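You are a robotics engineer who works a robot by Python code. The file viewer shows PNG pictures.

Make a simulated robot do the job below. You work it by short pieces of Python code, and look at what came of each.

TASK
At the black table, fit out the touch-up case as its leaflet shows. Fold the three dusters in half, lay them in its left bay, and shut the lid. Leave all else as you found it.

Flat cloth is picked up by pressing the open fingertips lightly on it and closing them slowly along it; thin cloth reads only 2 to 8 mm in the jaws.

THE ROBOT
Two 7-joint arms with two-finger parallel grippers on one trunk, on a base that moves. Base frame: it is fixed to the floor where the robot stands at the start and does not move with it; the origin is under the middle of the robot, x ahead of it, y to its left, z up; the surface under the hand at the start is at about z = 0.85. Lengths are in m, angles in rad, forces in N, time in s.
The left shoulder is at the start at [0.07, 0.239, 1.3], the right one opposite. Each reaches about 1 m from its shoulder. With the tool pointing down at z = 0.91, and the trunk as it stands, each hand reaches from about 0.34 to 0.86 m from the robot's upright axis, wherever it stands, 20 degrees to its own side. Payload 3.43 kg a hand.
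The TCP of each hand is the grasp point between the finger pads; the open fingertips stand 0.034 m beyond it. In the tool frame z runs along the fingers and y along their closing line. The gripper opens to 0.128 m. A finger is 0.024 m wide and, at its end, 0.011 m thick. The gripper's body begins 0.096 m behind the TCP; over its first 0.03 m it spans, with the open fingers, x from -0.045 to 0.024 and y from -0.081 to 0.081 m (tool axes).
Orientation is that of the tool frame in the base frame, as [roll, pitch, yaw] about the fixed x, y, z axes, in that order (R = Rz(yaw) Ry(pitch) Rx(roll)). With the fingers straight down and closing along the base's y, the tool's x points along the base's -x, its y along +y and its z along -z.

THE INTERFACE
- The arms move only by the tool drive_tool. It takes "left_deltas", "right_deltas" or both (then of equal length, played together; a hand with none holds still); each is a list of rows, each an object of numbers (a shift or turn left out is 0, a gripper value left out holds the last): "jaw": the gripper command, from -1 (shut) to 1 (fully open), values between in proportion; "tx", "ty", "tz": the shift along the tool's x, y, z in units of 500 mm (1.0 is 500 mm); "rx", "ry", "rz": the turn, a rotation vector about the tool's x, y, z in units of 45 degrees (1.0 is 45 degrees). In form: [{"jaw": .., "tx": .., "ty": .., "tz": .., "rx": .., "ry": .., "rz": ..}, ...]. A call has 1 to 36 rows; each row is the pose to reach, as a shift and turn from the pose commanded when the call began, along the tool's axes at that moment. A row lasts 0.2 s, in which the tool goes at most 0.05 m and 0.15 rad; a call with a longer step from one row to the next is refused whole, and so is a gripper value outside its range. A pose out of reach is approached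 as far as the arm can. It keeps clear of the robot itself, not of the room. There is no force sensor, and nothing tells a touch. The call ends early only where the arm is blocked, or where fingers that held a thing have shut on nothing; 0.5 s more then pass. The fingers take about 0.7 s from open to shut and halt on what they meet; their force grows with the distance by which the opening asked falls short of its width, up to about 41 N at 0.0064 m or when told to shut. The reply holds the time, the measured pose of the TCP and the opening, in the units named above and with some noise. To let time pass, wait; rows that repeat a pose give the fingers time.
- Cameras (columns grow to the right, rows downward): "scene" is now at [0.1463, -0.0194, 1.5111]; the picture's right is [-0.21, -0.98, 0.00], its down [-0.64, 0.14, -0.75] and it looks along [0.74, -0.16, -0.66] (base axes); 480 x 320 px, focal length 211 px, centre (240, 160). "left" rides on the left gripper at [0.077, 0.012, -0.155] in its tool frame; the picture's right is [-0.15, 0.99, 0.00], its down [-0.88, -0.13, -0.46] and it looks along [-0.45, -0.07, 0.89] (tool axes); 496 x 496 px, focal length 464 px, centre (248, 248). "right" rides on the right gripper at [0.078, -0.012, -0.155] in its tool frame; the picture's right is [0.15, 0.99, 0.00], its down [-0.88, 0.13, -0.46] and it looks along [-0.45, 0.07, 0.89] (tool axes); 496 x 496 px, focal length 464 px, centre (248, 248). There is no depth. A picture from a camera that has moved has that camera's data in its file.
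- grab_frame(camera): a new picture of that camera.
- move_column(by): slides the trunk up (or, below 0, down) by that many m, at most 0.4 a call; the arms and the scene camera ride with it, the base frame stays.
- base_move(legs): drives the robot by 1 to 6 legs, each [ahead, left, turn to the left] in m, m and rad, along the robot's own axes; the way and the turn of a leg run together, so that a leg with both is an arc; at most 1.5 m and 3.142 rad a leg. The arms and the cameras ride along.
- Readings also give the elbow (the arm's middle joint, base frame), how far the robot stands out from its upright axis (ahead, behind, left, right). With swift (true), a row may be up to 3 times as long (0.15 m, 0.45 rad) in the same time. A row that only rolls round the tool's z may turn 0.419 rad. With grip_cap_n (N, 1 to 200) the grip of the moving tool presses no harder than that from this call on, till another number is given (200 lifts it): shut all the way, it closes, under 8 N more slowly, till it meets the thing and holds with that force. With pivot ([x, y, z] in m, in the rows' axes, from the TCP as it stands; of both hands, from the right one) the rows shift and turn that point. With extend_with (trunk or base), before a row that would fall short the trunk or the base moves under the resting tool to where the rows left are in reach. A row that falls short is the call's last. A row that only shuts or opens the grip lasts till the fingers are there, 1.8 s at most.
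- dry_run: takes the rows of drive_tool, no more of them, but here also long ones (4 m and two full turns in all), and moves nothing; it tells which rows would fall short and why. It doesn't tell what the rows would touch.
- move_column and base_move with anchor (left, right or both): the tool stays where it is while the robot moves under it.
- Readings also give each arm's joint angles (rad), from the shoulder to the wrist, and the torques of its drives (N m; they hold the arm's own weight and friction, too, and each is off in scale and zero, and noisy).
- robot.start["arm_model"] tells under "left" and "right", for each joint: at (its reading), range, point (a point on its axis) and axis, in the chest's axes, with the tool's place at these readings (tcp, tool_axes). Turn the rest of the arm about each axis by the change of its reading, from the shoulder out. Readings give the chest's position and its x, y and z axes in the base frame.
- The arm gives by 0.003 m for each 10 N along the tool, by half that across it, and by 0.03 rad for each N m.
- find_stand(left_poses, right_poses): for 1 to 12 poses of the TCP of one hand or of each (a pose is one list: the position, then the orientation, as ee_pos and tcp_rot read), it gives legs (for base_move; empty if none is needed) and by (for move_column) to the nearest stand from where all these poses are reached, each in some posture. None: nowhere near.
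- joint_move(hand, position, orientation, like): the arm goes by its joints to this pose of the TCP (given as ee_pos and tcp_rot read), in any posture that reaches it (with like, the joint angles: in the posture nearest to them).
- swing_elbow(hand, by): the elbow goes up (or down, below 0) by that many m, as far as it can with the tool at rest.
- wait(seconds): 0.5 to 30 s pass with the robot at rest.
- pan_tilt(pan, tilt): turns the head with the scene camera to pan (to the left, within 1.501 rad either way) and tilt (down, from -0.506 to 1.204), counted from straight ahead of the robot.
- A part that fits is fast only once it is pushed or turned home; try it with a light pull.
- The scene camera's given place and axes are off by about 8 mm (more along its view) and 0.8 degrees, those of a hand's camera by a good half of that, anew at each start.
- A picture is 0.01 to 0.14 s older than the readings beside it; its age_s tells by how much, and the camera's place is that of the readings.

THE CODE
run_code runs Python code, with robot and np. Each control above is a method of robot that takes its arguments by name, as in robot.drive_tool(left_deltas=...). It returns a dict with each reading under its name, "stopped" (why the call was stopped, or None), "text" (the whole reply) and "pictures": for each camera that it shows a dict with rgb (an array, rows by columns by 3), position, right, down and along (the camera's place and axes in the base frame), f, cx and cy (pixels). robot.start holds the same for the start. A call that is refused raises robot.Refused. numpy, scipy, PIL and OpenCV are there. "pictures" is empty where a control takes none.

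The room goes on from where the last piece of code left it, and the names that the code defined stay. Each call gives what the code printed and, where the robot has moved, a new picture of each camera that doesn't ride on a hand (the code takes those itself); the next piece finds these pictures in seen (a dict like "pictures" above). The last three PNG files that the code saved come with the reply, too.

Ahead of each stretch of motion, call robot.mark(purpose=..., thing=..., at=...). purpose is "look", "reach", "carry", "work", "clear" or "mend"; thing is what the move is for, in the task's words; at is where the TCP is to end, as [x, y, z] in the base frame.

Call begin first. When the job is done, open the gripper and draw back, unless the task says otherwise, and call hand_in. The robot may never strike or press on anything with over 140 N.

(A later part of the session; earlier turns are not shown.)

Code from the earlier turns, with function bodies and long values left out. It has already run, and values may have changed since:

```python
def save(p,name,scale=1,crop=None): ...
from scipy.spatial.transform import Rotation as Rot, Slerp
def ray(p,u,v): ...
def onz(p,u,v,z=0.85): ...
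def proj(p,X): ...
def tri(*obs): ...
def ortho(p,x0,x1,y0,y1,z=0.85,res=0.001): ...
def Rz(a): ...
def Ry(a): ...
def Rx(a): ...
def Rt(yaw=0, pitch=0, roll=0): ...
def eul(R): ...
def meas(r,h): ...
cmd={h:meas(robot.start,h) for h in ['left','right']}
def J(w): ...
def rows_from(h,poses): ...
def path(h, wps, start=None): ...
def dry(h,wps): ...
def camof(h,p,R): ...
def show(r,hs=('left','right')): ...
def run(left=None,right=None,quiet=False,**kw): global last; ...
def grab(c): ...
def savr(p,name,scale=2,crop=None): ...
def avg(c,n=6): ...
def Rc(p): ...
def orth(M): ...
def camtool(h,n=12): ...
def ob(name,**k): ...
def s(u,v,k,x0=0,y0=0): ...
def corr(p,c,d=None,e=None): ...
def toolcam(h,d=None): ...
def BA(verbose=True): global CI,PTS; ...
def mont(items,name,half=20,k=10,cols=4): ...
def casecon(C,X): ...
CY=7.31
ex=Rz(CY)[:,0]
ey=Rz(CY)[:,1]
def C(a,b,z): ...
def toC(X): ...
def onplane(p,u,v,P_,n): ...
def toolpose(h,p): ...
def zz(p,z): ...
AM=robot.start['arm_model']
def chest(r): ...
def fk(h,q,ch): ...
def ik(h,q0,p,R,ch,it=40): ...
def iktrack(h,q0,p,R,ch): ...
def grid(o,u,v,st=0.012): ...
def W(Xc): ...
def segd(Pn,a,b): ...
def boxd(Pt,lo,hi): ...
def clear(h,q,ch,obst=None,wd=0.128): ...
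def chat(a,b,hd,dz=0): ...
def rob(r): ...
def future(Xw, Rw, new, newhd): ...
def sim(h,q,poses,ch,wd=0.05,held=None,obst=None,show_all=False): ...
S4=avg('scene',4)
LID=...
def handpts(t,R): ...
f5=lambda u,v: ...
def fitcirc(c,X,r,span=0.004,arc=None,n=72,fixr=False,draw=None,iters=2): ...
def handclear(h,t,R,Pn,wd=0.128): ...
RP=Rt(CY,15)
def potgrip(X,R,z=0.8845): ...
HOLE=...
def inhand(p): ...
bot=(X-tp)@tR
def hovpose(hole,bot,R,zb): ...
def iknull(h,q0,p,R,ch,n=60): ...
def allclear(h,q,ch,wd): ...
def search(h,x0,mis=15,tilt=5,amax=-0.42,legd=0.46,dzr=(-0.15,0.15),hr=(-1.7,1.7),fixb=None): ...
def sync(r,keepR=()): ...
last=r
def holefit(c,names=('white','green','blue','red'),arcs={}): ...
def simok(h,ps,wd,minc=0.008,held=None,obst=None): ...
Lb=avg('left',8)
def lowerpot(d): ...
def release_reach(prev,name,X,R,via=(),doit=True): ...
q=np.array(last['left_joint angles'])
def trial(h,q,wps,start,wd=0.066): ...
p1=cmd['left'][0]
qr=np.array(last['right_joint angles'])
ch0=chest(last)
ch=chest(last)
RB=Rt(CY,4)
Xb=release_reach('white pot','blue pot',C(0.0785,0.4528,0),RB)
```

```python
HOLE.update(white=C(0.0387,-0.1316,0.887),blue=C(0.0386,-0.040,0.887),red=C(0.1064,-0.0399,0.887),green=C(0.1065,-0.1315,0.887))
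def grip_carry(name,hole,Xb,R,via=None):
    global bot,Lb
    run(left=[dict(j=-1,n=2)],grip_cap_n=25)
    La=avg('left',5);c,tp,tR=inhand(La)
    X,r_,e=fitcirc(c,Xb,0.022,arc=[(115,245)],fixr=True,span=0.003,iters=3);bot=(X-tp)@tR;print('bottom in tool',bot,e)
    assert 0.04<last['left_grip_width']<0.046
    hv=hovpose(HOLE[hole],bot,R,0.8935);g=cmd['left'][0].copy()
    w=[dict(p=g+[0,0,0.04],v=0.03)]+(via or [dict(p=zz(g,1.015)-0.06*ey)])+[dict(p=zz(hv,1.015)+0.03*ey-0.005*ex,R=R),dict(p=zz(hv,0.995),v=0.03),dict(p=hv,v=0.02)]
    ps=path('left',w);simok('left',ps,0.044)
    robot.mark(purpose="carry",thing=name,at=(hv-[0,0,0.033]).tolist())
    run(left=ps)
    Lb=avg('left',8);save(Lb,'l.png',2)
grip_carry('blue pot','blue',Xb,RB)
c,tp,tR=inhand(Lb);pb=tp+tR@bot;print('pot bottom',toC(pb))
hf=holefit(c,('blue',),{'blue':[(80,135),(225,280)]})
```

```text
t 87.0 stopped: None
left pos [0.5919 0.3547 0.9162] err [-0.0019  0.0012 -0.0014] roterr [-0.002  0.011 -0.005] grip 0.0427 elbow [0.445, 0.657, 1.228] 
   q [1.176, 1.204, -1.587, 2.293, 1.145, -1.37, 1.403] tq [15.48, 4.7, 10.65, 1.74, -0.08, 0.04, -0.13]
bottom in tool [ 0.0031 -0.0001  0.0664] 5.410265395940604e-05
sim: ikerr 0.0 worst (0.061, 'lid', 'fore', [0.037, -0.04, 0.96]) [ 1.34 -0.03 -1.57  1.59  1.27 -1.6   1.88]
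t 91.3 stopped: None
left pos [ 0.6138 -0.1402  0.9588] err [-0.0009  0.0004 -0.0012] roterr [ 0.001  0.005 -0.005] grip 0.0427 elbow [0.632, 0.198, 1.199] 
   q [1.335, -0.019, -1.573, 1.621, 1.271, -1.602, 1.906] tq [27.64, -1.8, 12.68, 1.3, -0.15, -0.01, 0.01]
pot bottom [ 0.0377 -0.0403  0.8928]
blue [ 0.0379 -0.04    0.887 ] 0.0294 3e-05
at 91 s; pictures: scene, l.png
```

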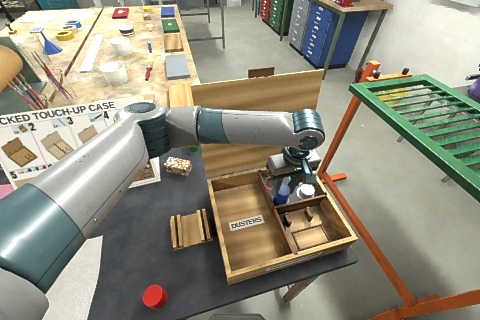

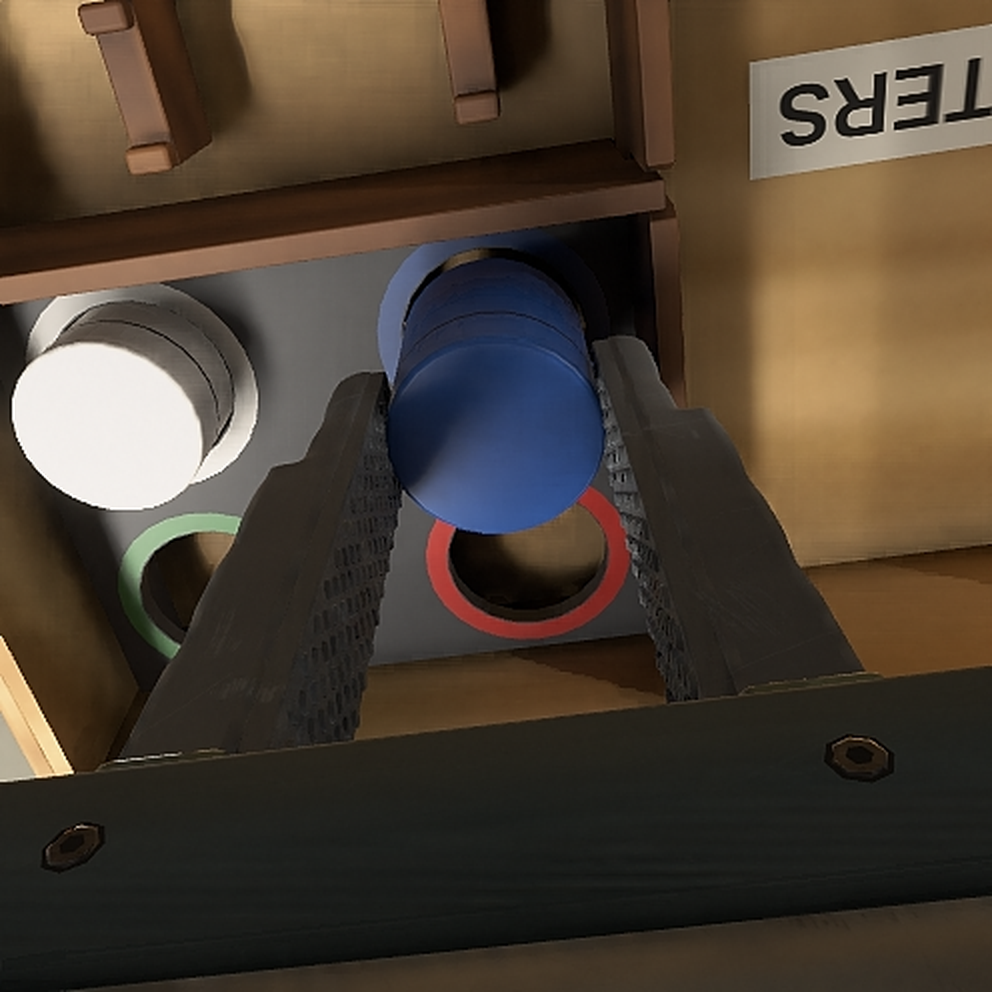

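```python
d=hf['blue']-pb;d[2]=0
lowerpot(d+[0.0003,-0.0004,0])
q=np.array(last['left_joint angles']);ch=chest(last);p1=cmd['left'][0]
for yaw,pit in [(-20,20),(-35,20),(-50,20),(-35,15),(-50,15)]:
  for b1 in [0.28,0.30]:
    R_=Rt(CY+yaw,pit);g=potgrip(C(0.38,0.206,0),R_)
    via=[dict(p=zz(p1,1.0)),dict(p=C(0.06,0.25,1.01),R=R_),dict(p=C(0.18,b1,1.0)),dict(p=C(0.28,b1-0.025,0.99)),dict(p=g+[0,0,0.06]),dict(p=g)]
    print(yaw,pit,b1,*trial('left',q,via,(p1,RB,0)),clear('left',iktrack('left',q,g,R_,ch)[0],ch,wd=0.066))
```

```text
t 92.4 stopped: None
left pos [ 0.6143 -0.1401  0.9436] err [-0.0009  0.0007 -0.0014] roterr [ 0.001  0.007 -0.005] grip 0.0427 elbow [0.63, 0.198, 1.19] 
   q [1.314, -0.021, -1.587, 1.607, 1.25, -1.587, 1.897] tq [27.38, -2.06, 13.14, 1.44, -0.22, 0.27, -0.06]
t 93.4 stopped: None
left pos [ 0.6146 -0.1402  0.9272] err [-0.0006  0.0006  0.0007] roterr [ 0.001  0.005 -0.005] grip 0.0427 elbow [0.627, 0.198, 1.184] 
   q [1.3, -0.023, -1.614, 1.59, 1.236, -1.557, 1.89] tq [25.13, -1.49, 10.82, 1.0, -0.06, 0.5, -0.05]
pot bottom [ 0.0382 -0.0402  0.8611]
-20 20 0.28 0.0 0.009 0.06 4 [ 1.4  0.5 -1.7  1.3  1.2 -1.1  0.8] {'lid': ('wrist', 0.047), 'leaf': ('body', 0.037)}
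-20 20 0.3 0.0 0.022 0.06 4 [ 1.4  0.5 -1.7  1.3  1.2 -1.1  0.8] {'lid': ('wrist', 0.047), 'leaf': ('body', 0.037)}
-35 20 0.28 0.0 0.013 0.06 4 [ 1.4  0.5 -1.7  1.3  1.3 -1.   0.5] {'lid': ('wrist', 0.068), 'leaf': ('body', 0.023)}
-35 20 0.3 0.0 0.021 0.06 4 [ 1.4  0.5 -1.7  1.3  1.3 -1.   0.5] {'lid': ('wrist', 0.068), 'leaf': ('body', 0.023)}
-50 20 0.28 0.0 0.017 0.08 4 [ 1.4  0.5 -1.6  1.3  1.4 -1.   0.1] {'lid': ('body', 0.081), 'leaf': ('cam', 0.017)}
-50 20 0.3 0.0 0.012 0.08 4 [ 1.4  0.5 -1.6  1.3  1.4 -1.   0.1] {'lid': ('body', 0.081), 'leaf': ('cam', 0.017)}
-35 15 0.28 0.0 0.01 0.11 4 [ 1.4  0.5 -1.6  1.2  1.3 -1.1  0.4] {'lid': ('wrist', 0.074), 'leaf': ('body', 0.032)}
-35 15 0.3 0.0 0.023 0.11 4 [ 1.4  0.5 -1.6  1.2  1.3 -1.1  0.4] {'lid': ('wrist', 0.074), 'leaf': ('body', 0.032)}
-50 15 0.28 0.0 0.016 0.12 4 [ 1.4  0.5 -1.6  1.2  1.4 -1.1  0.1] {'lid': ('body', 0.083), 'leaf': ('cam', 0.021)}
-50 15 0.3 0.0 0.019 0.12 4 [ 1.4  0.5 -1.6  1.2  1.4 -1.1  0.1] {'lid': ('body', 0.083), 'leaf': ('cam', 0.021)}
at 93 s; pictures: scene, l.png
```

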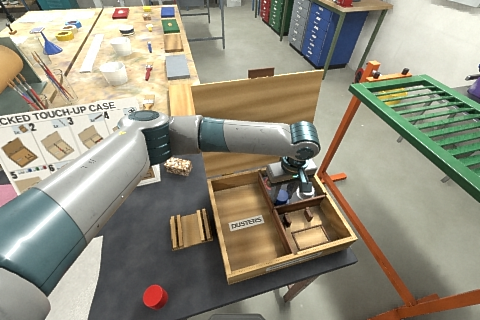

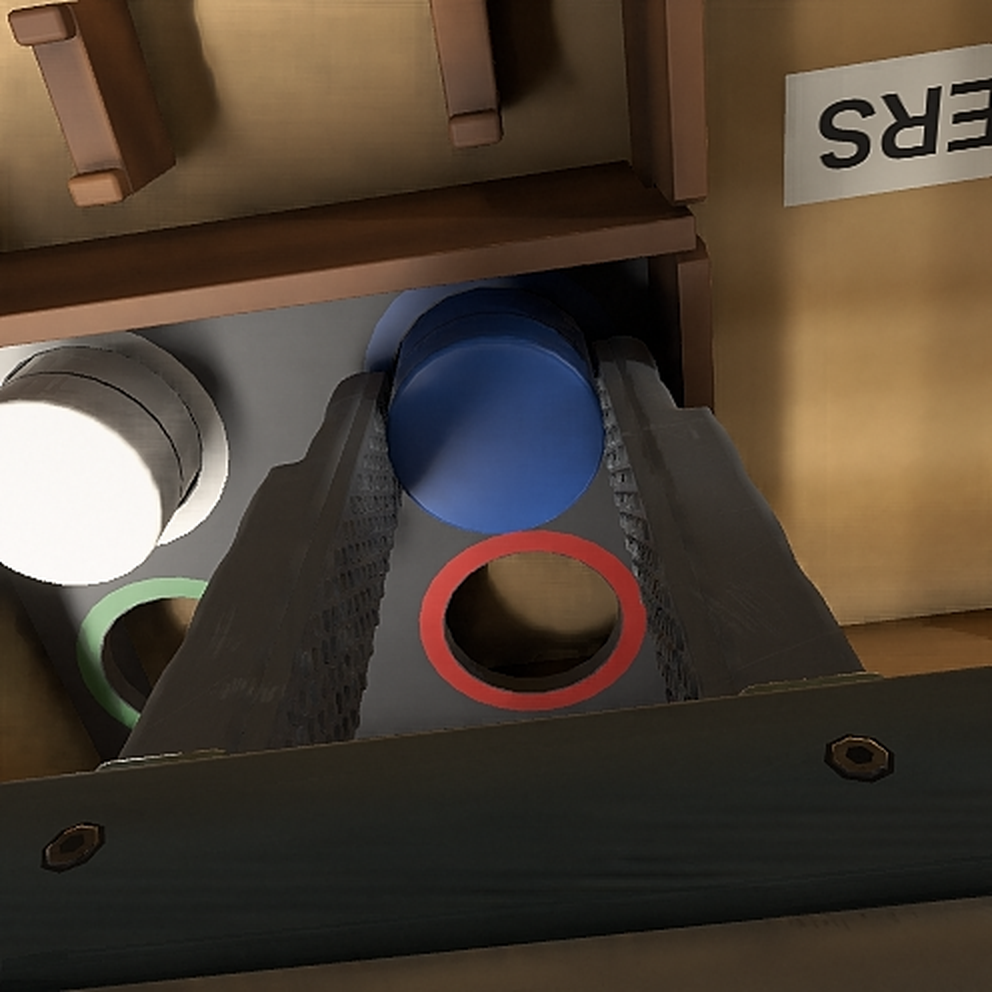

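```python
RGp=Rt(CY-28,15);GP=C(0.380,0.206,0)
viaG=[dict(p=C(0.085,0.27,1.02),R=RGp),dict(p=C(0.17,0.315,1.025)),dict(p=C(0.28,0.29,1.025))]
release_reach('blue pot','green pot',GP,RGp,viaG,doit=False)
print(trial('left',q,[dict(p=zz(p1,1.0))]+viaG+[dict(p=potgrip(GP,RGp)+[0,0,0.075]),dict(p=potgrip(GP,RGp))],(p1,RB,0)))
Xb=release_reach('blue pot','green pot',GP,RGp,viaG)
```

```text
sim: ikerr 0.0001 worst (0.018, 'leaf', 'fing', [0.28, 0.29, 1.025]) [ 1.35  0.48 -1.59  1.22  1.28 -1.16  0.57]
(np.float64(0.0), 0.018, np.float64(0.15), np.int64(4), array([ 1.3,  0.5, -1.6,  1.2,  1.3, -1.2,  0.6]))
sim: ikerr 0.0001 worst (0.018, 'leaf', 'fing', [0.28, 0.29, 1.025]) [ 1.35  0.48 -1.59  1.22  1.28 -1.16  0.57]
t 99.5 stopped: None
left pos [0.9162 0.1509 0.9143] err [-0.0021  0.0019 -0.0029] roterr [0.002 0.002 0.   ] grip 0.0658 elbow [0.627, 0.416, 1.208] 
   q [1.339, 0.494, -1.576, 1.253, 1.265, -1.173, 0.59] tq [31.07, 0.56, 12.65, -0.09, -0.03, 0.39, -0.06]
bottom [0.3824 0.2046 0.85  ] 8.990734852426172e-05 in tool [ 0.0062 -0.0008  0.0652]
top [0.3814 0.2052 0.903 ] 0.0001494722518470392
at 100 s; pictures: scene, a.png
```

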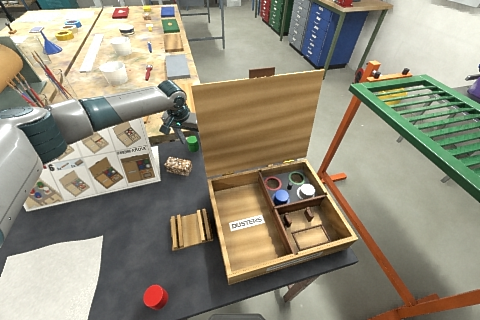

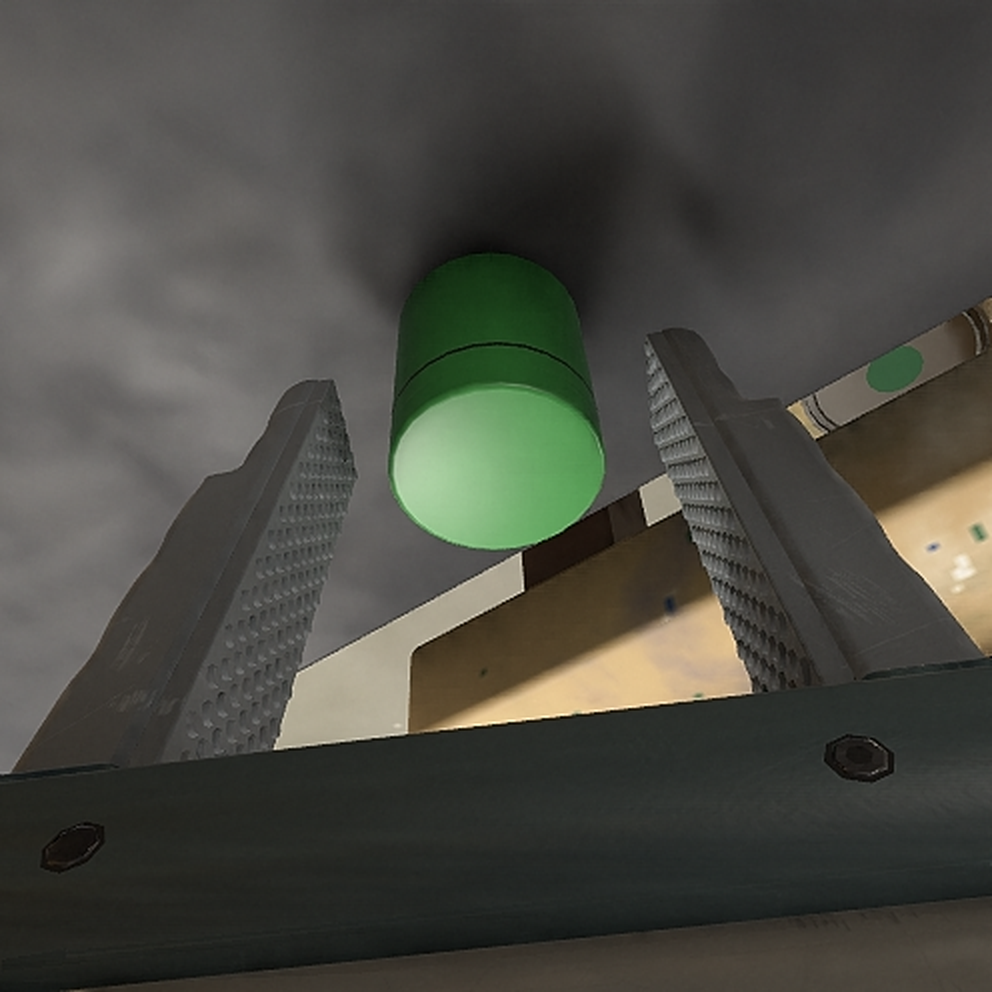

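```python
Rerr=RP@Rot.from_rotvec([0.0,0.005,-0.003]).as_matrix()@RP.T
tp,tR=toolpose('left',avg('left',8));cmd['left']=(tp-[0,0,0.0005],Rerr@cmd['left'][1])
g=cmd['left'][0]
viaB=[dict(p=zz(g,0.99),R=RGp),dict(p=C(0.28,0.285,1.025)),dict(p=C(0.17,0.315,1.025)),dict(p=C(0.085,0.27,1.02)),dict(p=C(0.075,0.05,1.015),R=RP)]
grip_carry('green pot','green',Xb,RP,viaB)
c,tp,tR=inhand(Lb);pb=tp+tR@bot;print('pot bottom',toC(pb))
hf=holefit(c,('green','red'),{'green':[(80,140),(220,280)],'red':[(-60,140)]})
```

```text
t 100.9 stopped: None
left pos [0.9166 0.1504 0.9142] err [ 0.0002 -0.0002  0.0001] roterr [-0.003  0.003  0.004] grip 0.0427 elbow [0.628, 0.414, 1.208] 
   q [1.339, 0.489, -1.576, 1.248, 1.267, -1.178, 0.586] tq [32.38, 1.13, 12.77, -0.01, -0.26, 0.52, -0.2]
bottom in tool [ 0.0067 -0.0002  0.0649] 7.542288866448955e-05
sim: ikerr 0.0 worst (0.032, 'leaf', 'body', [0.342, 0.235, 1.002]) [ 1.36 -0.25 -1.61  1.21  1.11 -1.55  1.73]
t 106.4 stopped: None
left pos [ 0.6852 -0.2242  0.9583] err [ 0.0002 -0.0005  0.0003] roterr [-0.005  0.002  0.002] grip 0.0427 elbow [0.603, 0.108, 1.215] 
   q [1.365, -0.243, -1.611, 1.223, 1.121, -1.559, 1.747] tq [28.24, -3.24, 11.84, 0.72, -0.49, 0.12, -0.08]
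pot bottom [ 0.1069 -0.1325  0.8942]
green [ 0.1067 -0.132   0.887 ] 0.0293 8e-05
red [ 0.1066 -0.0403  0.887 ] 0.0293 5e-05
at 106 s; pictures: scene, l.png
```

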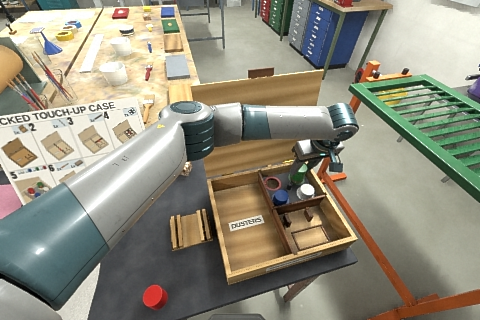

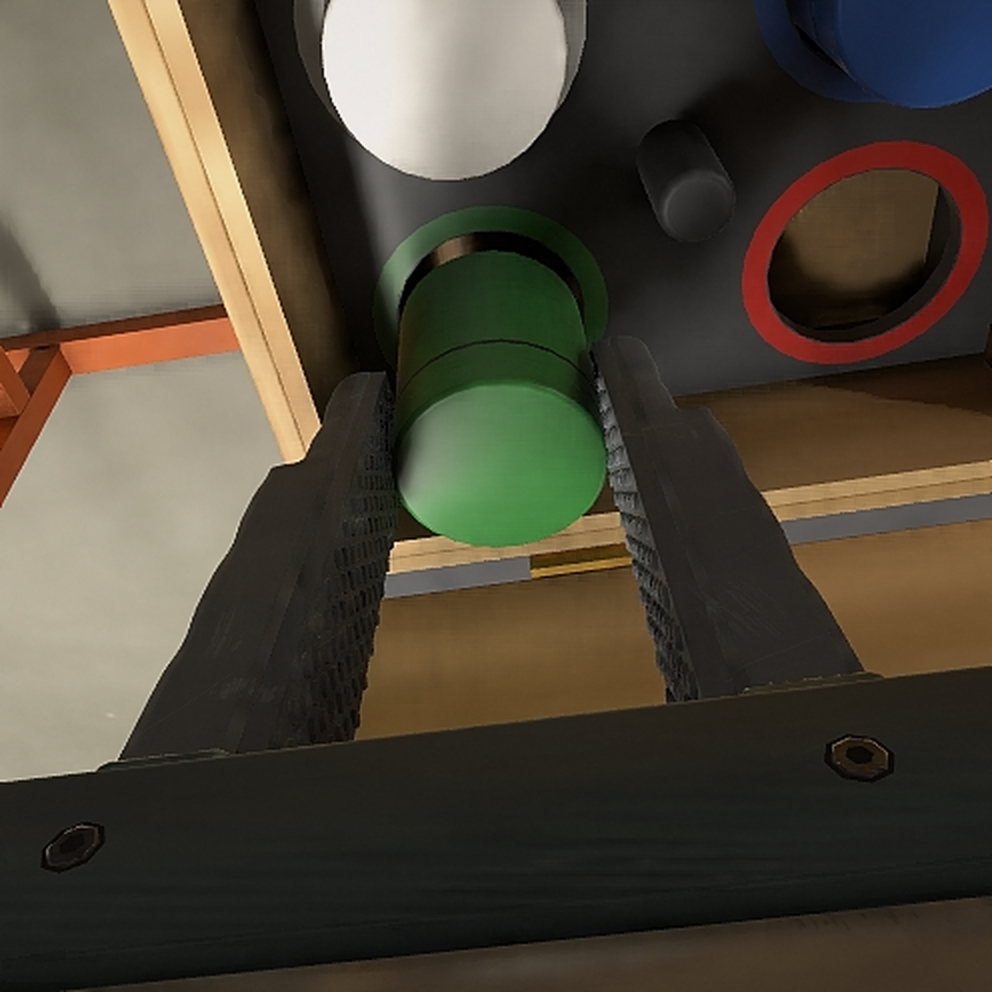

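```python
d=hf['green']-pb;d[2]=0
lowerpot(d+[0.0002,-0.0005,-0.0005])
cL0=CI['L0']
for z in [0.875,0.88,0.885]: print(z,[toC(onz(cL0,u/2,v/2,z)).round(4) for u,v in [(393,478),(543,503),(528,563),(383,533)]])
print('bottom',[toC(onz(cL0,u/2,v/2,0.85)).round(4) for u,v in [(403,446),(541,472)]])
print('frame',[toC(onz(CI['L12'],u/3,v/3,0.866)).round(4) for u,v in [(150,402),(372,367),(478,767),(281,790)]])
q=np.array(last['left_joint angles']);p1=cmd['left'][0]
for ba,bb,hdg in [(-0.56,0.2,-5),(-0.58,0.2,-10),(-0.56,0.145,0),(-0.58,0.27,-15),(-0.6,0.2,-15)]:
    ch=chat(ba,bb,hdg);q1,e=iktrack('left',q,C(0.05,0.1,1.0),RP,ch);st=(C(0.05,0.1,1.0),RP,0);print(ba,bb,hdg)
    R_=Rt(CY,8);g=potgrip(C(-0.13,0.356,0),R_);print('  red',*trial('left',q1,[dict(p=g+[0,0,0.085],R=R_),dict(p=g)],st))
    g=potgrip(HOLE['red'],R_,0.8955);print('  hole',*trial('left',q1,[dict(p=g+[0,0,0.085],R=R_),dict(p=g)],st,wd=0.047))
    R_=Rt(CY-115,0);g=C(0.275,0.25,0.895);print('  cork',*trial('left',q1,[dict(p=C(0.06,0.3,1.0),R=R_),dict(p=C(0.2,0.3,1.0)),dict(p=g+[0,0,0.06]),dict(p=g)],st))
    R_=Rt(CY-90,0);g=C(-0.10,-0.087,0.91);print('  place',*trial('left',q1,[dict(p=g+[0,0,0.085],R=R_),dict(p=g)],st))
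```

```text
t 107.5 stopped: None
left pos [ 0.6851 -0.2235  0.9428] err [0.0002 0.0002 0.0003] roterr [-0.005  0.002  0.002] grip 0.0427 elbow [0.6, 0.108, 1.206] 
   q [1.342, -0.244, -1.623, 1.211, 1.101, -1.541, 1.744] tq [28.75, -3.15, 11.66, 0.3, -0.34, 0.17, -0.12]
t 108.5 stopped: None
left pos [ 0.6844 -0.2238  0.9253] err [-0.0005 -0.0001  0.0013] roterr [-0.003  0.002  0.002] grip 0.0427 elbow [0.597, 0.106, 1.195] 
   q [1.314, -0.248, -1.637, 1.192, 1.08, -1.52, 1.74] tq [25.75, -3.39, 11.27, 0.73, -0.22, 0.43, -0.02]
pot bottom [ 0.1061 -0.132   0.8612]
0.875 [array([0.2512, 0.239 , 0.875 ]), array([0.2919, 0.3208, 0.875 ]), array([0.3301, 0.3012, 0.875 ]), array([0.285, 0.221, 0.875])]
0.88 [array([0.249 , 0.2402, 0.88  ]), array([0.2894, 0.3212, 0.88  ]), array([0.3272, 0.3018, 0.88  ]), array([0.2825, 0.2225, 0.88  ])]
0.885 [array([0.2469, 0.2414, 0.885 ]), array([0.2868, 0.3216, 0.885 ]), array([0.3243, 0.3024, 0.885 ]), array([0.28  , 0.2239, 0.885 ])]
bottom [array([0.2428, 0.2457, 0.85  ]), array([0.2832, 0.323 , 0.85  ])]
frame [array([-0.117 , -0.0404,  0.866 ]), array([-0.0707, -0.0404,  0.866 ]), array([-0.0708, -0.1319,  0.866 ]), array([-0.1172, -0.1308,  0.866 ])]
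-0.56 0.2 -5
  red 0.0006 0.115 0.03 4 [ 1.2  0.8 -1.7  2.4  1.  -1.5  1.7]
  hole 0.0 0.023 0.13 2 [ 1.3 -0.3 -1.6  0.8  1.2 -1.4  1.2]
  cork 0.0173 0.015 0.26 4 [ 1.4 -0.  -1.7  0.3  1.6 -1.3 -1.6]
  place 0.0 0.096 0.11 2 [ 1.3 -0.3 -1.7  1.3  1.4 -1.4  0.1]
-0.58 0.2 -10
  red 0.0032 0.115 0.03 4 [ 1.2  0.9 -1.7  2.4  1.  -1.5  1.7]
  hole 0.0 0.023 0.25 2 [ 1.3 -0.2 -1.6  0.8  1.3 -1.4  1.2]
  cork 0.0155 0.014 0.22 4 [ 1.4  0.1 -1.7  0.3  1.6 -1.3 -1.6]
  place 0.0 0.096 0.22 2 [ 1.3 -0.2 -1.7  1.3  1.4 -1.4  0.1]
-0.56 0.145 0
  red 0.0 0.115 0.07 4 [ 1.2  0.9 -1.7  2.4  1.  -1.5  1.6]
  hole 0.0001 0.023 0.17 2 [ 1.3 -0.2 -1.6  0.9  1.2 -1.4  1.2]
  cork 0.0276 0.021 0.03 4 [ 1.3 -0.1 -1.7  0.1  1.6 -1.3 -1.8]
  place 0.0 0.096 0.15 2 [ 1.3 -0.3 -1.8  1.4  1.4 -1.4  0.1]
-0.58 0.27 -15
  red 0.0024 0.115 0.03 4 [ 1.2  0.8 -1.7  2.4  1.  -1.6  1.9]
  hole 0.0001 0.023 0.14 2 [ 1.3 -0.3 -1.5  0.6  1.3 -1.4  1.1]
  cork 0.0131 0.012 0.14 4 [ 1.4  0.1 -1.6  0.3  1.6 -1.3 -1.5]
  place 0.0 0.096 0.15 2 [ 1.3 -0.3 -1.7  1.1  1.4 -1.4  0.1]
-0.6 0.2 -15
  red 0.0048 0.115 0.03 4 [ 1.2  1.  -1.7  2.4  1.  -1.5  1.7]
  hole 0.0001 0.023 0.36 2 [ 1.4 -0.  -1.6  0.9  1.3 -1.4  1.2]
  cork 0.0142 0.014 0.17 4 [ 1.4  0.2 -1.6  0.3  1.6 -1.3 -1.6]
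  place 0.0 0.096 0.33 2 [ 1.4 -0.1 -1.7  1.3  1.4 -1.4  0.1]
at 109 s; pictures: scene, l.png
```

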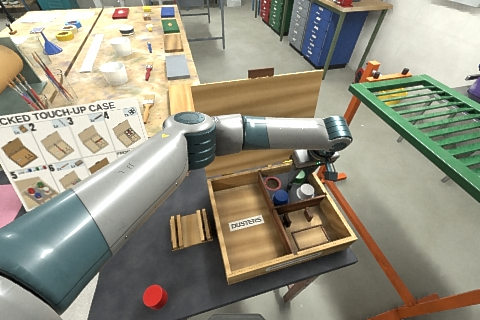

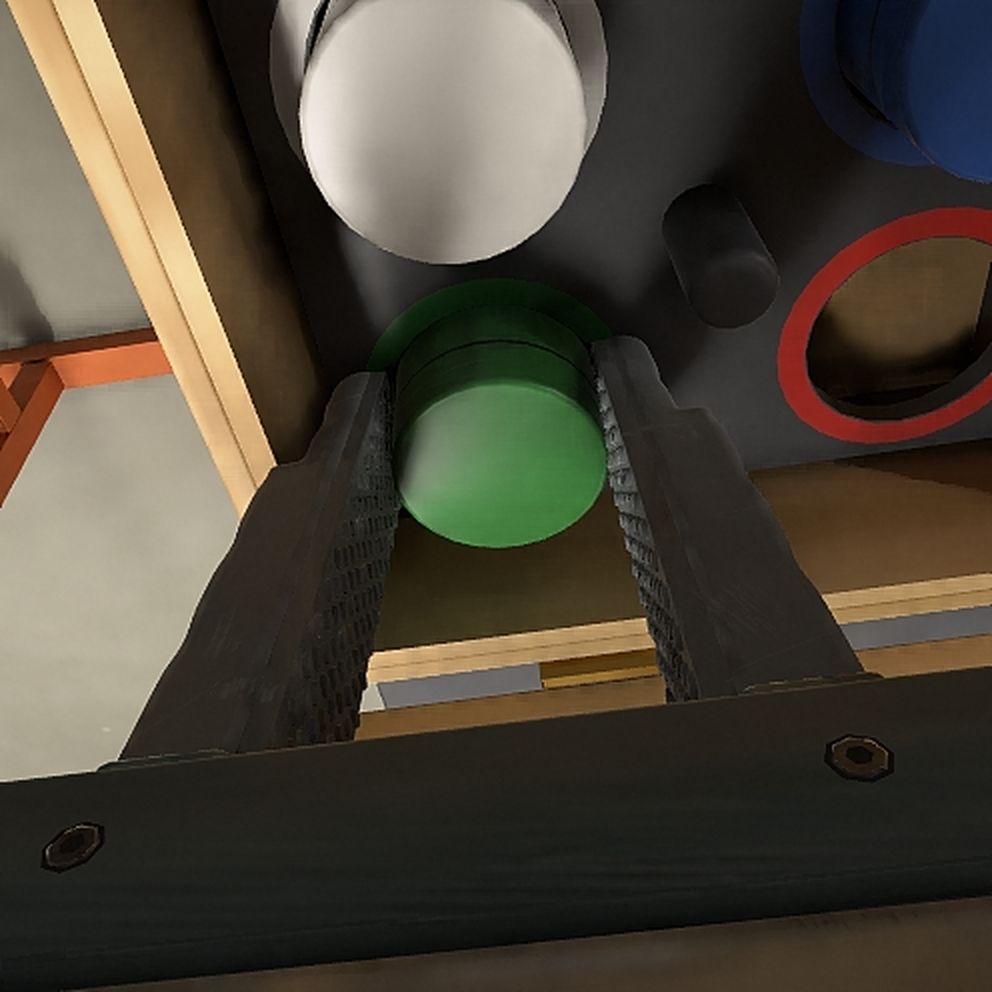

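```python
CK=C(0.285,0.272,0)
for ba,bb,hdg in [(-0.52,0.17,-5),(-0.53,0.14,-3),(-0.51,0.145,0),(-0.54,0.2,-10)]:
    ch=chat(ba,bb,hdg);q1,e=iktrack('left',q,C(0.05,0.1,1.0),RP,ch);st=(C(0.05,0.1,1.0),RP,0);print(ba,bb,hdg)
    for yaw,pit in [(0,8),(-90,8),(-130,12),(70,12)]:
        R_=Rt(CY+yaw,pit);g=potgrip(C(-0.13,0.356,0),R_);print('  red',yaw,pit,*trial('left',q1,[dict(p=g+[0,0,0.06]-0.04*ey+0.02*ex,R=R_),dict(p=g+[0,0,0.03]),dict(p=g)],st))
    for yaw,pit in [(-116.5,0),(63.5,0),(63.5,8),(-26.5,25)]:
        R_=Rt(CY+yaw,pit);g=zz(CK,0.865)-R_@[0,0,0.034];print('  cork',yaw,pit,*trial('left',q1,[dict(p=C(0.06,0.3,1.0),R=R_),dict(p=C(0.2,0.3,0.98)),dict(p=g+[0,0,0.04]),dict(p=g)],st),clear('left',iktrack('left',q1,g,R_,ch)[0],ch,wd=0.066))
    for yaw in [-90,90,0]:
        R_=Rt(CY+yaw,0);g=C(-0.094,-0.086,0.91);print('  place',yaw,*trial('left',q1,[dict(p=g+[0,0,0.085],R=R_),dict(p=g)],st))
```

```text
-0.52 0.17 -5
  red 0 8 0.0396 0.111 0.03 4 [ 1.2  0.9 -1.7  2.5  0.9 -1.5  1.8]
  red -90 8 0.0 0.096 0.03 4 [ 1.4  1.  -1.9  2.4  1.1 -1.2  0. ]
  red -130 12 0.0 0.092 0.13 4 [ 1.4  1.  -1.9  2.3  1.3 -1.2 -0.8]
  red 70 12 0.0197 0.1 0.03 7 [ 1.   0.7 -1.4  2.4  1.  -1.9  2.9]
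  cork -116.5 0 0.0 0.0 0.45 6 [ 1.4  0.2 -1.7  0.7  1.6 -1.3 -1.5] {'lid': ('plug', 0.058), 'leaf': ('cam', 0.0)}
  cork 63.5 0 0.0 0.005 0.35 6 [ 1.3  0.2 -1.4  0.7  1.3 -1.4  1.7] {'lid': ('cam', 0.015), 'leaf': ('plug', 0.018)}
  cork 63.5 8 0.0 0.0 0.27 6 [ 1.3  0.2 -1.5  0.8  1.2 -1.4  1.8] {'lid': ('cam', 0.0), 'leaf': ('plug', 0.038)}
  cork -26.5 25 0.0 0.013 0.31 4 [ 1.3  0.5 -1.7  1.3  1.2 -0.9  0.6] {'lid': ('body', 0.043), 'leaf': ('fing', 0.013)}
  place -90 0.0 0.096 0.18 2 [ 1.3 -0.2 -1.8  1.5  1.4 -1.4  0.3]
  place 90 0.0801 0.096 0.03 7 [ 0.8 -0.3 -1.1  1.5  0.6 -2.   3. ]
  place 0 0.0 0.113 0.19 2 [ 1.2 -0.2 -1.6  1.5  1.2 -1.5  1.8]
-0.53 0.14 -3
  red 0 8 0.0199 0.111 0.03 4 [ 1.2  0.9 -1.7  2.5  1.  -1.5  1.6]
  red -90 8 0.0 0.096 0.08 4 [ 1.4  1.  -1.9  2.4  1.2 -1.2 -0.1]
  red -130 12 0.0 0.092 0.19 4 [ 1.4  1.  -1.9  2.3  1.4 -1.2 -0.9]
  red 70 12 0.0 0.1 0.04 7 [ 1.1  0.8 -1.6  2.4  1.1 -1.8  2.9]
  cork -116.5 0 0.0001 0.0 0.46 4 [ 1.4  0.1 -1.7  0.5  1.6 -1.3 -1.6] {'lid': ('plug', 0.058), 'leaf': ('cam', 0.0)}
  cork 63.5 0 0.0001 0.005 0.37 6 [ 1.3  0.1 -1.4  0.5  1.4 -1.4  1.5] {'lid': ('cam', 0.015), 'leaf': ('plug', 0.018)}
  cork 63.5 8 0.0 0.0 0.29 6 [ 1.3  0.1 -1.5  0.6  1.2 -1.4  1.7] {'lid': ('cam', 0.0), 'leaf': ('plug', 0.038)}
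  cork -26.5 25 0.0 0.013 0.36 4 [ 1.3  0.5 -1.7  1.3  1.2 -0.9  0.4] {'lid': ('body', 0.043), 'leaf': ('fing', 0.013)}
  place -90 0.0 0.096 0.22 2 [ 1.4 -0.2 -1.8  1.5  1.4 -1.4  0.2]
  place 90 0.0763 0.096 0.03 7 [ 0.8 -0.3 -1.1  1.5  0.7 -2.   3. ]
  place 0 0.0 0.113 0.23 2 [ 1.2 -0.2 -1.6  1.5  1.3 -1.5  1.8]
-0.51 0.145 0
  red 0 8 0.0289 0.111 0.03 4 [ 1.2  0.9 -1.7  2.5  0.9 -1.5  1.7]
  red -90 8 0.0 0.096 0.06 4 [ 1.4  0.9 -1.9  2.4  1.1 -1.2 -0. ]
  red -130 12 0.0 0.092 0.16 4 [ 1.4  0.9 -1.9  2.3  1.4 -1.2 -0.9]
  red 70 12 0.0018 0.1 0.03 7 [ 1.1  0.7 -1.5  2.4  1.  -1.9  2.9]
  cork -116.5 0 0.0001 0.0 0.46 6 [ 1.4  0.1 -1.7  0.6  1.6 -1.3 -1.5] {'lid': ('plug', 0.058), 'leaf': ('cam', 0.0)}
  cork 63.5 0 0.0001 0.005 0.35 6 [ 1.3  0.1 -1.4  0.6  1.3 -1.4  1.6] {'lid': ('cam', 0.015), 'leaf': ('plug', 0.018)}
  cork 63.5 8 0.0 0.0 0.28 6 [ 1.3  0.1 -1.5  0.7  1.2 -1.4  1.7] {'lid': ('cam', 0.0), 'leaf': ('plug', 0.038)}
  cork -26.5 25 0.0 0.013 0.34 4 [ 1.3  0.5 -1.7  1.3  1.2 -0.9  0.5] {'lid': ('body', 0.043), 'leaf': ('fing', 0.013)}
  place -90 0.0 0.096 0.14 2 [ 1.3 -0.3 -1.8  1.5  1.4 -1.4  0.2]
  place 90 0.0793 0.096 0.03 7 [ 0.8 -0.3 -1.2  1.5  0.7 -2.   3. ]
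  place 0 0.0 0.113 0.15 2 [ 1.2 -0.2 -1.7  1.5  1.2 -1.6  1.8]
-0.54 0.2 -10
  red 0 8 0.0333 0.111 0.03 4 [ 1.2  0.9 -1.7  2.5  0.9 -1.5  1.8]
  red -90 8 0.0 0.096 0.04 4 [ 1.3  1.  -1.9  2.4  1.1 -1.2  0.1]
  red -130 12 0.0 0.092 0.14 4 [ 1.4  1.  -1.9  2.3  1.3 -1.2 -0.7]
  red 70 12 0.031 0.1 0.03 7 [ 0.9  0.7 -1.4  2.4  1.  -2.   3. ]
  cork -116.5 0 0.0001 0.0 0.45 6 [ 1.4  0.2 -1.7  0.6  1.6 -1.3 -1.5] {'lid': ('plug', 0.058), 'leaf': ('cam', 0.0)}
  cork 63.5 0 0.0001 0.005 0.36 6 [ 1.3  0.2 -1.4  0.6  1.3 -1.4  1.7] {'lid': ('cam', 0.015), 'leaf': ('plug', 0.018)}
  cork 63.5 8 0.0 0.0 0.27 6 [ 1.3  0.2 -1.5  0.7  1.2 -1.4  1.8] {'lid': ('cam', 0.0), 'leaf': ('plug', 0.038)}
  cork -26.5 25 0.0 0.013 0.32 4 [ 1.3  0.6 -1.7  1.3  1.2 -0.9  0.6] {'lid': ('body', 0.043), 'leaf': ('fing', 0.013)}
  place -90 0.0 0.096 0.22 2 [ 1.3 -0.2 -1.7  1.4  1.4 -1.4  0.2]
  place 90 0.0683 0.096 0.03 7 [ 0.8 -0.3 -1.   1.4  0.6 -2.   3. ]
  place 0 0.0 0.113 0.23 2 [ 1.2 -0.2 -1.6  1.4  1.3 -1.5  1.8]
at 109 s; pictures: none, as the robot has not moved
```

```python
LEAF=grid([0.243,0.344,0.853],[0,0.42,0],[0.145,0.006,0.262],0.008);OBST={'lid':W(LID),'leaf':W(LEAF)}
ch=chat(-0.52,0.15,-2);q1,e=iktrack('left',q,C(0.15,0.3,1.0),RP,ch)
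ckd=Rz(CY+63.5)[:,0];res=[]
near=np.vstack([OBST['lid'][toC(OBST['lid'])[:,1]>0.05],OBST['leaf'][toC(OBST['leaf'])[:,1]<0.5]])
for base_,wd in [(-116.5,0.064),(63.5,0.064),(-26.5,0.104)]:
  for mis in [-15,0,15]:
    for pit in [-20,-10,0,10,20,35,45]:
      for of in ([-0.02,-0.01,0] if wd<0.1 else [0]):
        R_=Rt(CY+base_+mis,pit);g=zz(CK,0.866)+of*ckd-R_@[0,0,0.034]
        qq,e=iktrack('left',q1,g,R_,ch)
        if e<0.001:
            cl=clear('left',qq,ch,{'n':near},wd)['n'];res.append((cl[1],cl[0],base_,mis,pit,of,qq.round(1).tolist()))
res.sort(reverse=True)
for x in res[:14]: print(x)
print([x for x in res if x[3]==0][:6])
```

```text
(0.023, 'cam', 63.5, 15, 0, -0.01, [1.3, 0.1, -1.5, 0.6, 1.4, -1.4, 1.9])
(0.021, 'fore', 63.5, 15, 10, 0, [1.3, 0.1, -1.5, 0.6, 1.2, -1.5, 1.9])
(0.021, 'fore', -116.5, 15, -10, 0, [1.4, 0.1, -1.7, 0.6, 1.5, -1.4, -1.2])
(0.019, 'wrist', -116.5, 0, -10, 0, [1.4, 0.1, -1.8, 0.7, 1.4, -1.3, -1.4])
(0.019, 'cam', 63.5, 15, 0, -0.02, [1.3, 0.1, -1.5, 0.6, 1.4, -1.4, 1.9])
(0.017, 'wrist', -116.5, -15, -10, 0, [1.4, 0.2, -1.8, 0.8, 1.4, -1.3, -1.6])
(0.017, 'plug', 63.5, 15, 0, 0, [1.3, 0.1, -1.4, 0.6, 1.4, -1.4, 1.8])
(0.017, 'plug', 63.5, -15, 0, 0, [1.3, 0.1, -1.5, 0.6, 1.4, -1.4, 1.3])
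(0.015, 'cam', 63.5, 0, 0, 0, [1.3, 0.1, -1.5, 0.6, 1.4, -1.4, 1.6])
(0.014, 'plug', 63.5, 0, -10, -0.02, [1.3, 0.1, -1.4, 0.4, 1.5, -1.4, 1.4])
(0.012, 'fore', 63.5, 15, 10, -0.01, [1.3, 0.1, -1.5, 0.6, 1.2, -1.5, 2.0])
(0.012, 'fore', -116.5, 15, -10, -0.01, [1.4, 0.1, -1.7, 0.6, 1.5, -1.4, -1.2])
(0.012, 'cam', -116.5, 15, 0, -0.02, [1.4, 0.1, -1.7, 0.6, 1.5, -1.3, -1.2])
(0.012, 'cam', -116.5, -15, 0, -0.02, [1.4, 0.1, -1.7, 0.6, 1.6, -1.3, -1.7])
[(0.019, 'wrist', -116.5, 0, -10, 0, [1.4, 0.1, -1.8, 0.7, 1.4, -1.3, -1.4]), (0.015, 'cam', 63.5, 0, 0, 0, [1.3, 0.1, -1.5, 0.6, 1.4, -1.4, 1.6]), (0.014, 'plug', 63.5, 0, -10, -0.02, [1.3, 0.1, -1.4, 0.4, 1.5, -1.4, 1.4]), (0.011, 'cam', -116.5, 0, 0, -0.02, [1.4, 0.1, -1.7, 0.6, 1.6, -1.3, -1.5]), (0.01, 'wrist', -116.5, 0, -10, -0.01, [1.4, 0.1, -1.8, 0.7, 1.4, -1.3, -1.3]), (0.005, 'cam', 63.5, 0, 0, -0.01, [1.3, 0.1, -1.5, 0.6, 1.4, -1.4, 1.6])]
at 109 s; pictures: none, as the robot has not moved
```

```python
def drive(a,b,hdg,anchor=None):
    global last
    before={h:toolpose(h,avg(h,8)) for h in cmd}
    cp,cR=chest(last);hd=np.degrees(np.arctan2(cR[1,0],cR[0,0]));o=zz(cp,0)-Rz(hd)@[0.0052,0,0]
    th=CY+hdg-hd;d=Rz(-th/2)@Rz(hd).T@(C(a,b,0)-o)
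    kw={'anchor':anchor} if anchor else {}
    r=robot.base_move(legs=[[float(d[0]),float(d[1]),float(np.radians(th))]],**kw);last=r
    if r.get('stopped'): print(r['text'])
    for h in cmd:
        p1,R1_=toolpose(h,avg(h,8));p0,R0_=before[h];T=R1_@R0_.T
        cmd[h]=(p1+T@(cmd[h][0]-p0),T@cmd[h][1])
    o,hd=rob(r);print('t',r['t'],'base',toC(o),hd-CY,r['stands out'],'stopped',r.get('stopped'))
    return r
p1=cmd['left'][0].copy()
robot.mark(purpose="clear",thing="green pot",at=zz(p1,1.0).tolist())
run(left=[dict(p=p1+[0,0,0.001],j=J(0.049)),dict(n=1),dict(p=zz(p1,0.975),v=0.03),dict(p=zz(p1,1.0)-0.015*ex+0.01*ey)])
RD=C(-0.13,0.356,0);RR_=Rt(CY-115,10)
robot.mark(purpose="reach",thing="red pot",at=potgrip(RD,RR_).tolist())
drive(-0.53,0.145,-3)
S5=avg('scene',4);save(S5,'s.png',3)
```

```text
t 110.1 stopped: None
left pos [ 0.6683 -0.2152  1.0004] err [-0.0004  0.0005  0.0004] roterr [-0.001 -0.     0.002] grip 0.0487 elbow [0.612, 0.119, 1.235] 
   q [1.415, -0.213, -1.566, 1.342, 1.157, -1.634, 1.808] tq [27.3, -1.79, 12.66, 0.64, -0.31, 0.11, -0.03]
t 111.8 base [-0.5286  0.148   0.    ] -3.184703875058073 [0.6, 0.3, 0.31, 0.72] stopped None
at 112 s; pictures: scene, s.png
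```

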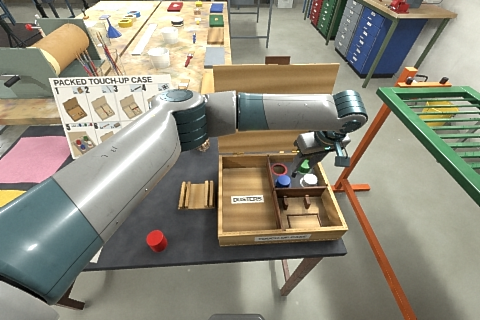

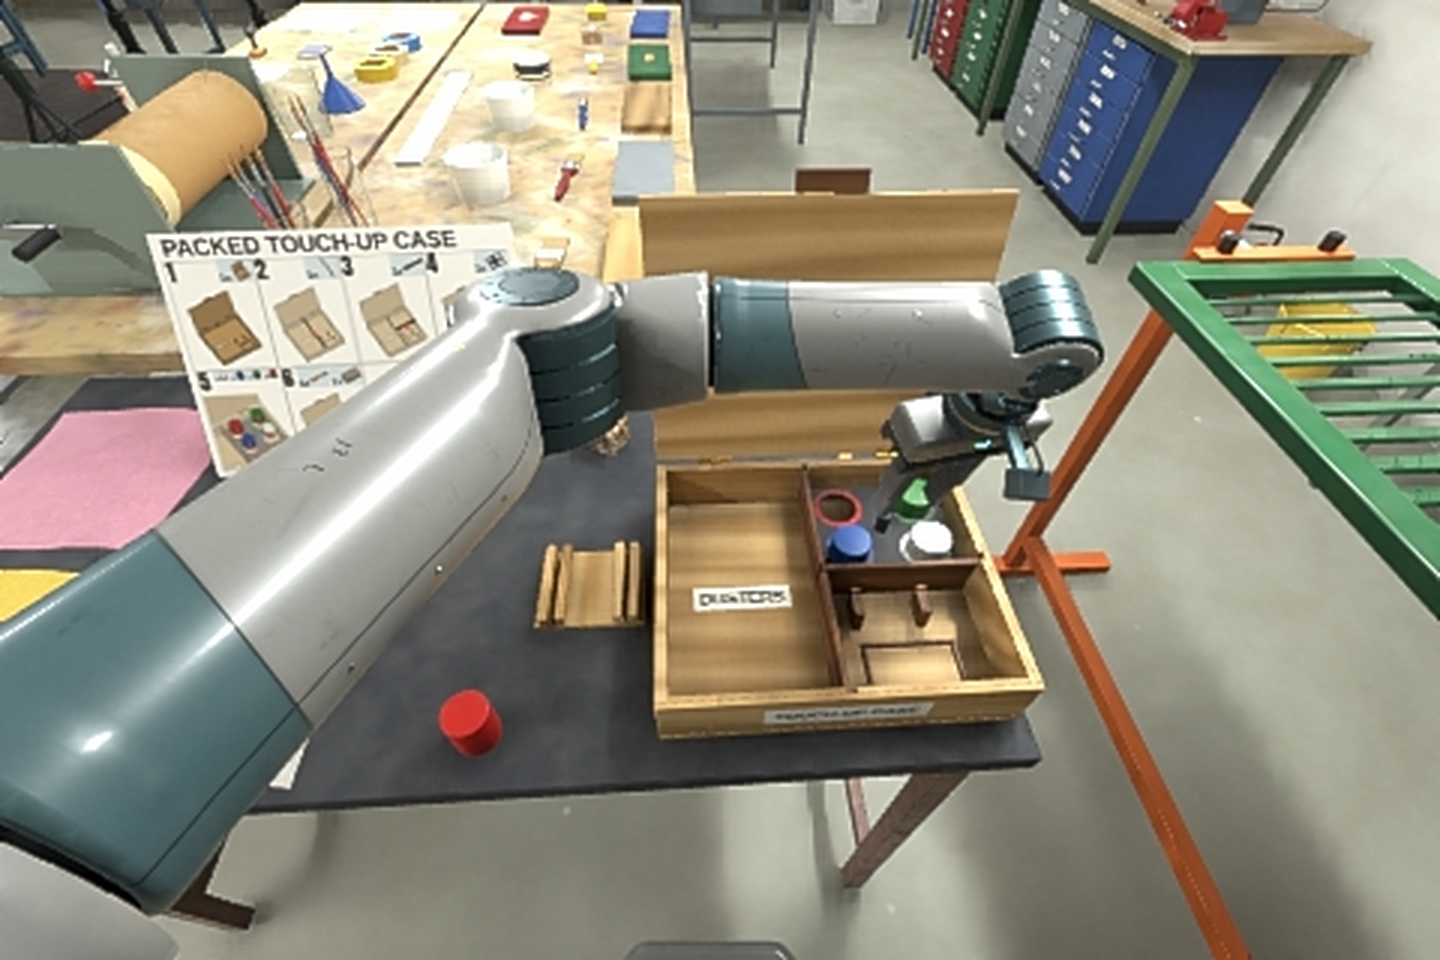

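```python
c=corr(S5,'scene');print(toC(onz(c,465/3,712/3,0.903)),toC(onz(corr(S4,'scene'),558/3,819/3,0.903)),toC(onz(corr(S4,'scene'),502/3,599/3,0.903)))
RD=C(-0.1335,0.354,0);g=potgrip(RD,RR_)
w=[dict(p=C(-0.02,0.12,1.01),R=Rt(CY-50,12),j=J(0.07)),dict(p=g+[0,0,0.06],R=RR_)]
ps=path('left',w);simok('left',ps+path('left',[dict(p=g)],ps[-1]),0.07);dry('left',ps)
run(left=ps)
La=avg('left',5);save(La,'a.png',2);c,tp,tR=inhand(La)
Xt,r_,e=fitcirc(c,zz(RD,0.903),0.022,span=0.007,iters=3,arc=[(-200,-30)],fixr=True);print('top',toC(Xt),r_,e)
```

```text
[-0.1361  0.3561  0.903 ] [-0.1324  0.3574  0.903 ] [0.0792 0.4524 0.903 ]
sim: ikerr 0.0 worst (0.107, 'lid', 'fing', [0.029, -0.065, 1.001]) [ 1.35  1.02 -1.82  2.35  1.27 -1.2  -0.59]
every row is in reach
t 115.9 stopped: None
left pos [0.3969 0.2335 0.978 ] err [0.0006 0.0024 0.0005] roterr [ 0.001 -0.003  0.002] grip 0.0696 elbow [0.295, 0.589, 1.264] 
   q [1.442, 1.047, -1.737, 2.424, 1.414, -1.288, -0.574] tq [17.83, 0.32, 9.57, 1.06, 0.2, 0.22, -0.06]
top [-0.1355  0.3579  0.903 ] 0.022 0.00013844589901715505
at 116 s; pictures: scene, a.png
```

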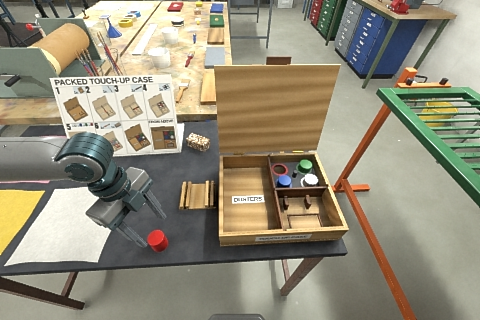

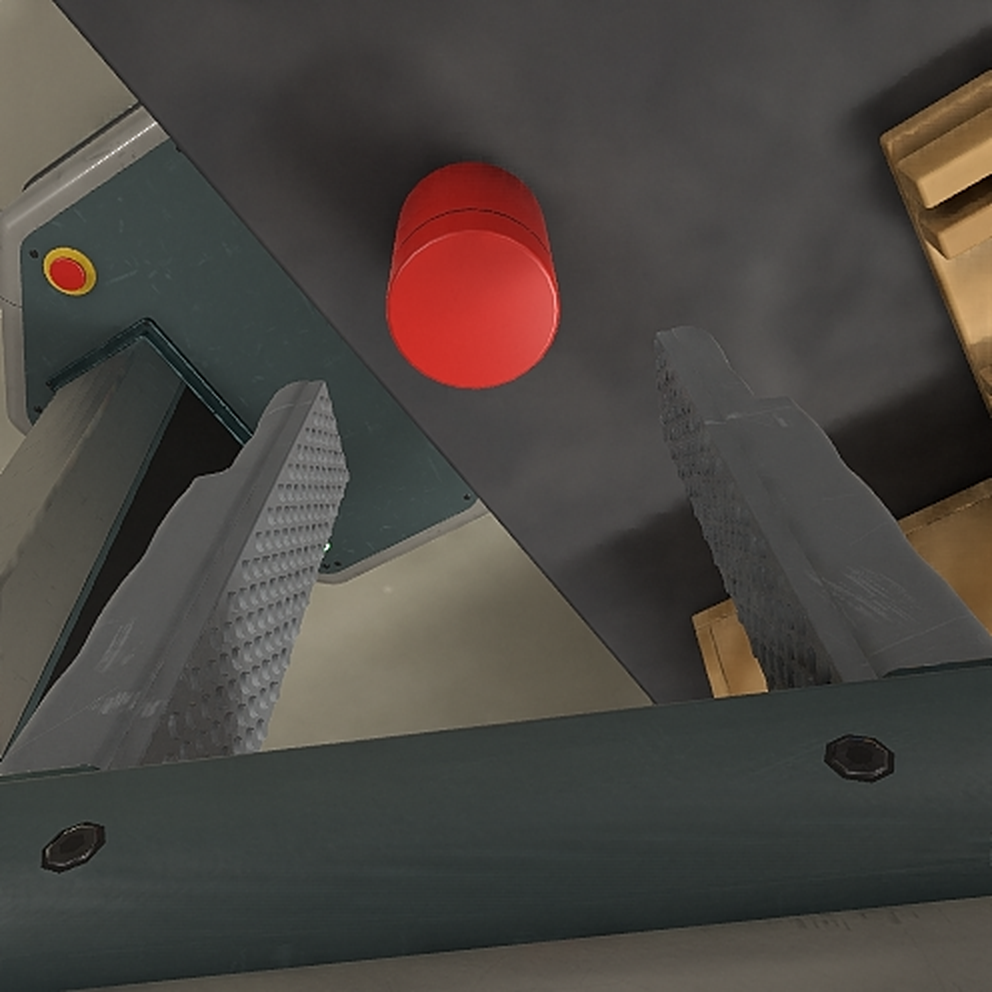

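```python
Lbase=La
def errof(h):
    tp,tR=toolpose(h,avg(h,8));return tp-cmd[h][0]
g=potgrip(Xt,RR_)-errof('left')
run(left=[dict(p=g+[0,0,0.035],v=0.03),dict(p=g,v=0.02),dict(j=-1,n=2)],grip_cap_n=25)
La=avg('left',5);c,tp,tR=inhand(La);save(La,'a.png',2)
X,r_,e=fitcirc(c,zz(Xt,0.85),0.022,arc=[(0,130)],fixr=True,span=0.004,iters=3);bot=(X-tp)@tR;print('bottom in tool',bot,e)
assert 0.04<last['left_grip_width']<0.046
R10_=Rt(CY,10)
hv=hovpose(HOLE['red'],bot,R10_,0.8935)
w=[dict(p=g+[0,0,0.04],v=0.03),dict(p=C(-0.07,0.29,1.015),R=Rt(CY-100,10)),dict(p=zz(hv,1.015)+0.03*ey-0.012*ex,R=R10_),dict(p=zz(hv,0.99),v=0.03),dict(p=hv,v=0.02)]
ps=path('left',w);simok('left',ps,0.044)
robot.mark(purpose="carry",thing="red pot",at=(hv-[0,0,0.033]).tolist())
run(left=ps)
Lb=avg('left',8);save(Lb,'l.png',2)
c,tp,tR=inhand(Lb);pb=tp+tR@bot;print('pot bottom',toC(pb))
hf=holefit(c,('red',),{'red':[(90,270)]})
```

```text
t 118.4 stopped: None
left pos [0.393  0.2345 0.9174] err [0.0006 0.0026 0.0006] roterr [ 0.002 -0.001  0.   ] grip 0.0427 elbow [0.296, 0.584, 1.234] 
   q [1.335, 1.026, -1.812, 2.37, 1.258, -1.21, -0.578] tq [16.67, 3.13, 9.12, 1.89, -0.06, 0.13, 0.06]
bottom in tool [ 0.0081 -0.0001  0.0672] 3.666780413430319e-05
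sim: ikerr 0.0 worst (0.033, 'lid', 'fing', [0.103, -0.04, 0.961]) [ 1.42 -0.11 -1.64  1.2   1.27 -1.43  1.39]
t 123.4 stopped: None
left pos [ 0.6798 -0.1302  0.9615] err [-0.      0.002   0.0004] roterr [-0.    -0.001  0.002] grip 0.0427 elbow [0.505, 0.177, 1.236] 
   q [1.428, -0.091, -1.648, 1.243, 1.276, -1.433, 1.421] tq [29.78, -0.96, 12.59, 0.07, -0.36, 0.2, 0.05]
pot bottom [ 0.1069 -0.0386  0.8942]
red [ 0.1057 -0.0399  0.887 ] 0.0293 5e-05
at 123 s; pictures: scene, a.png, l.png
```

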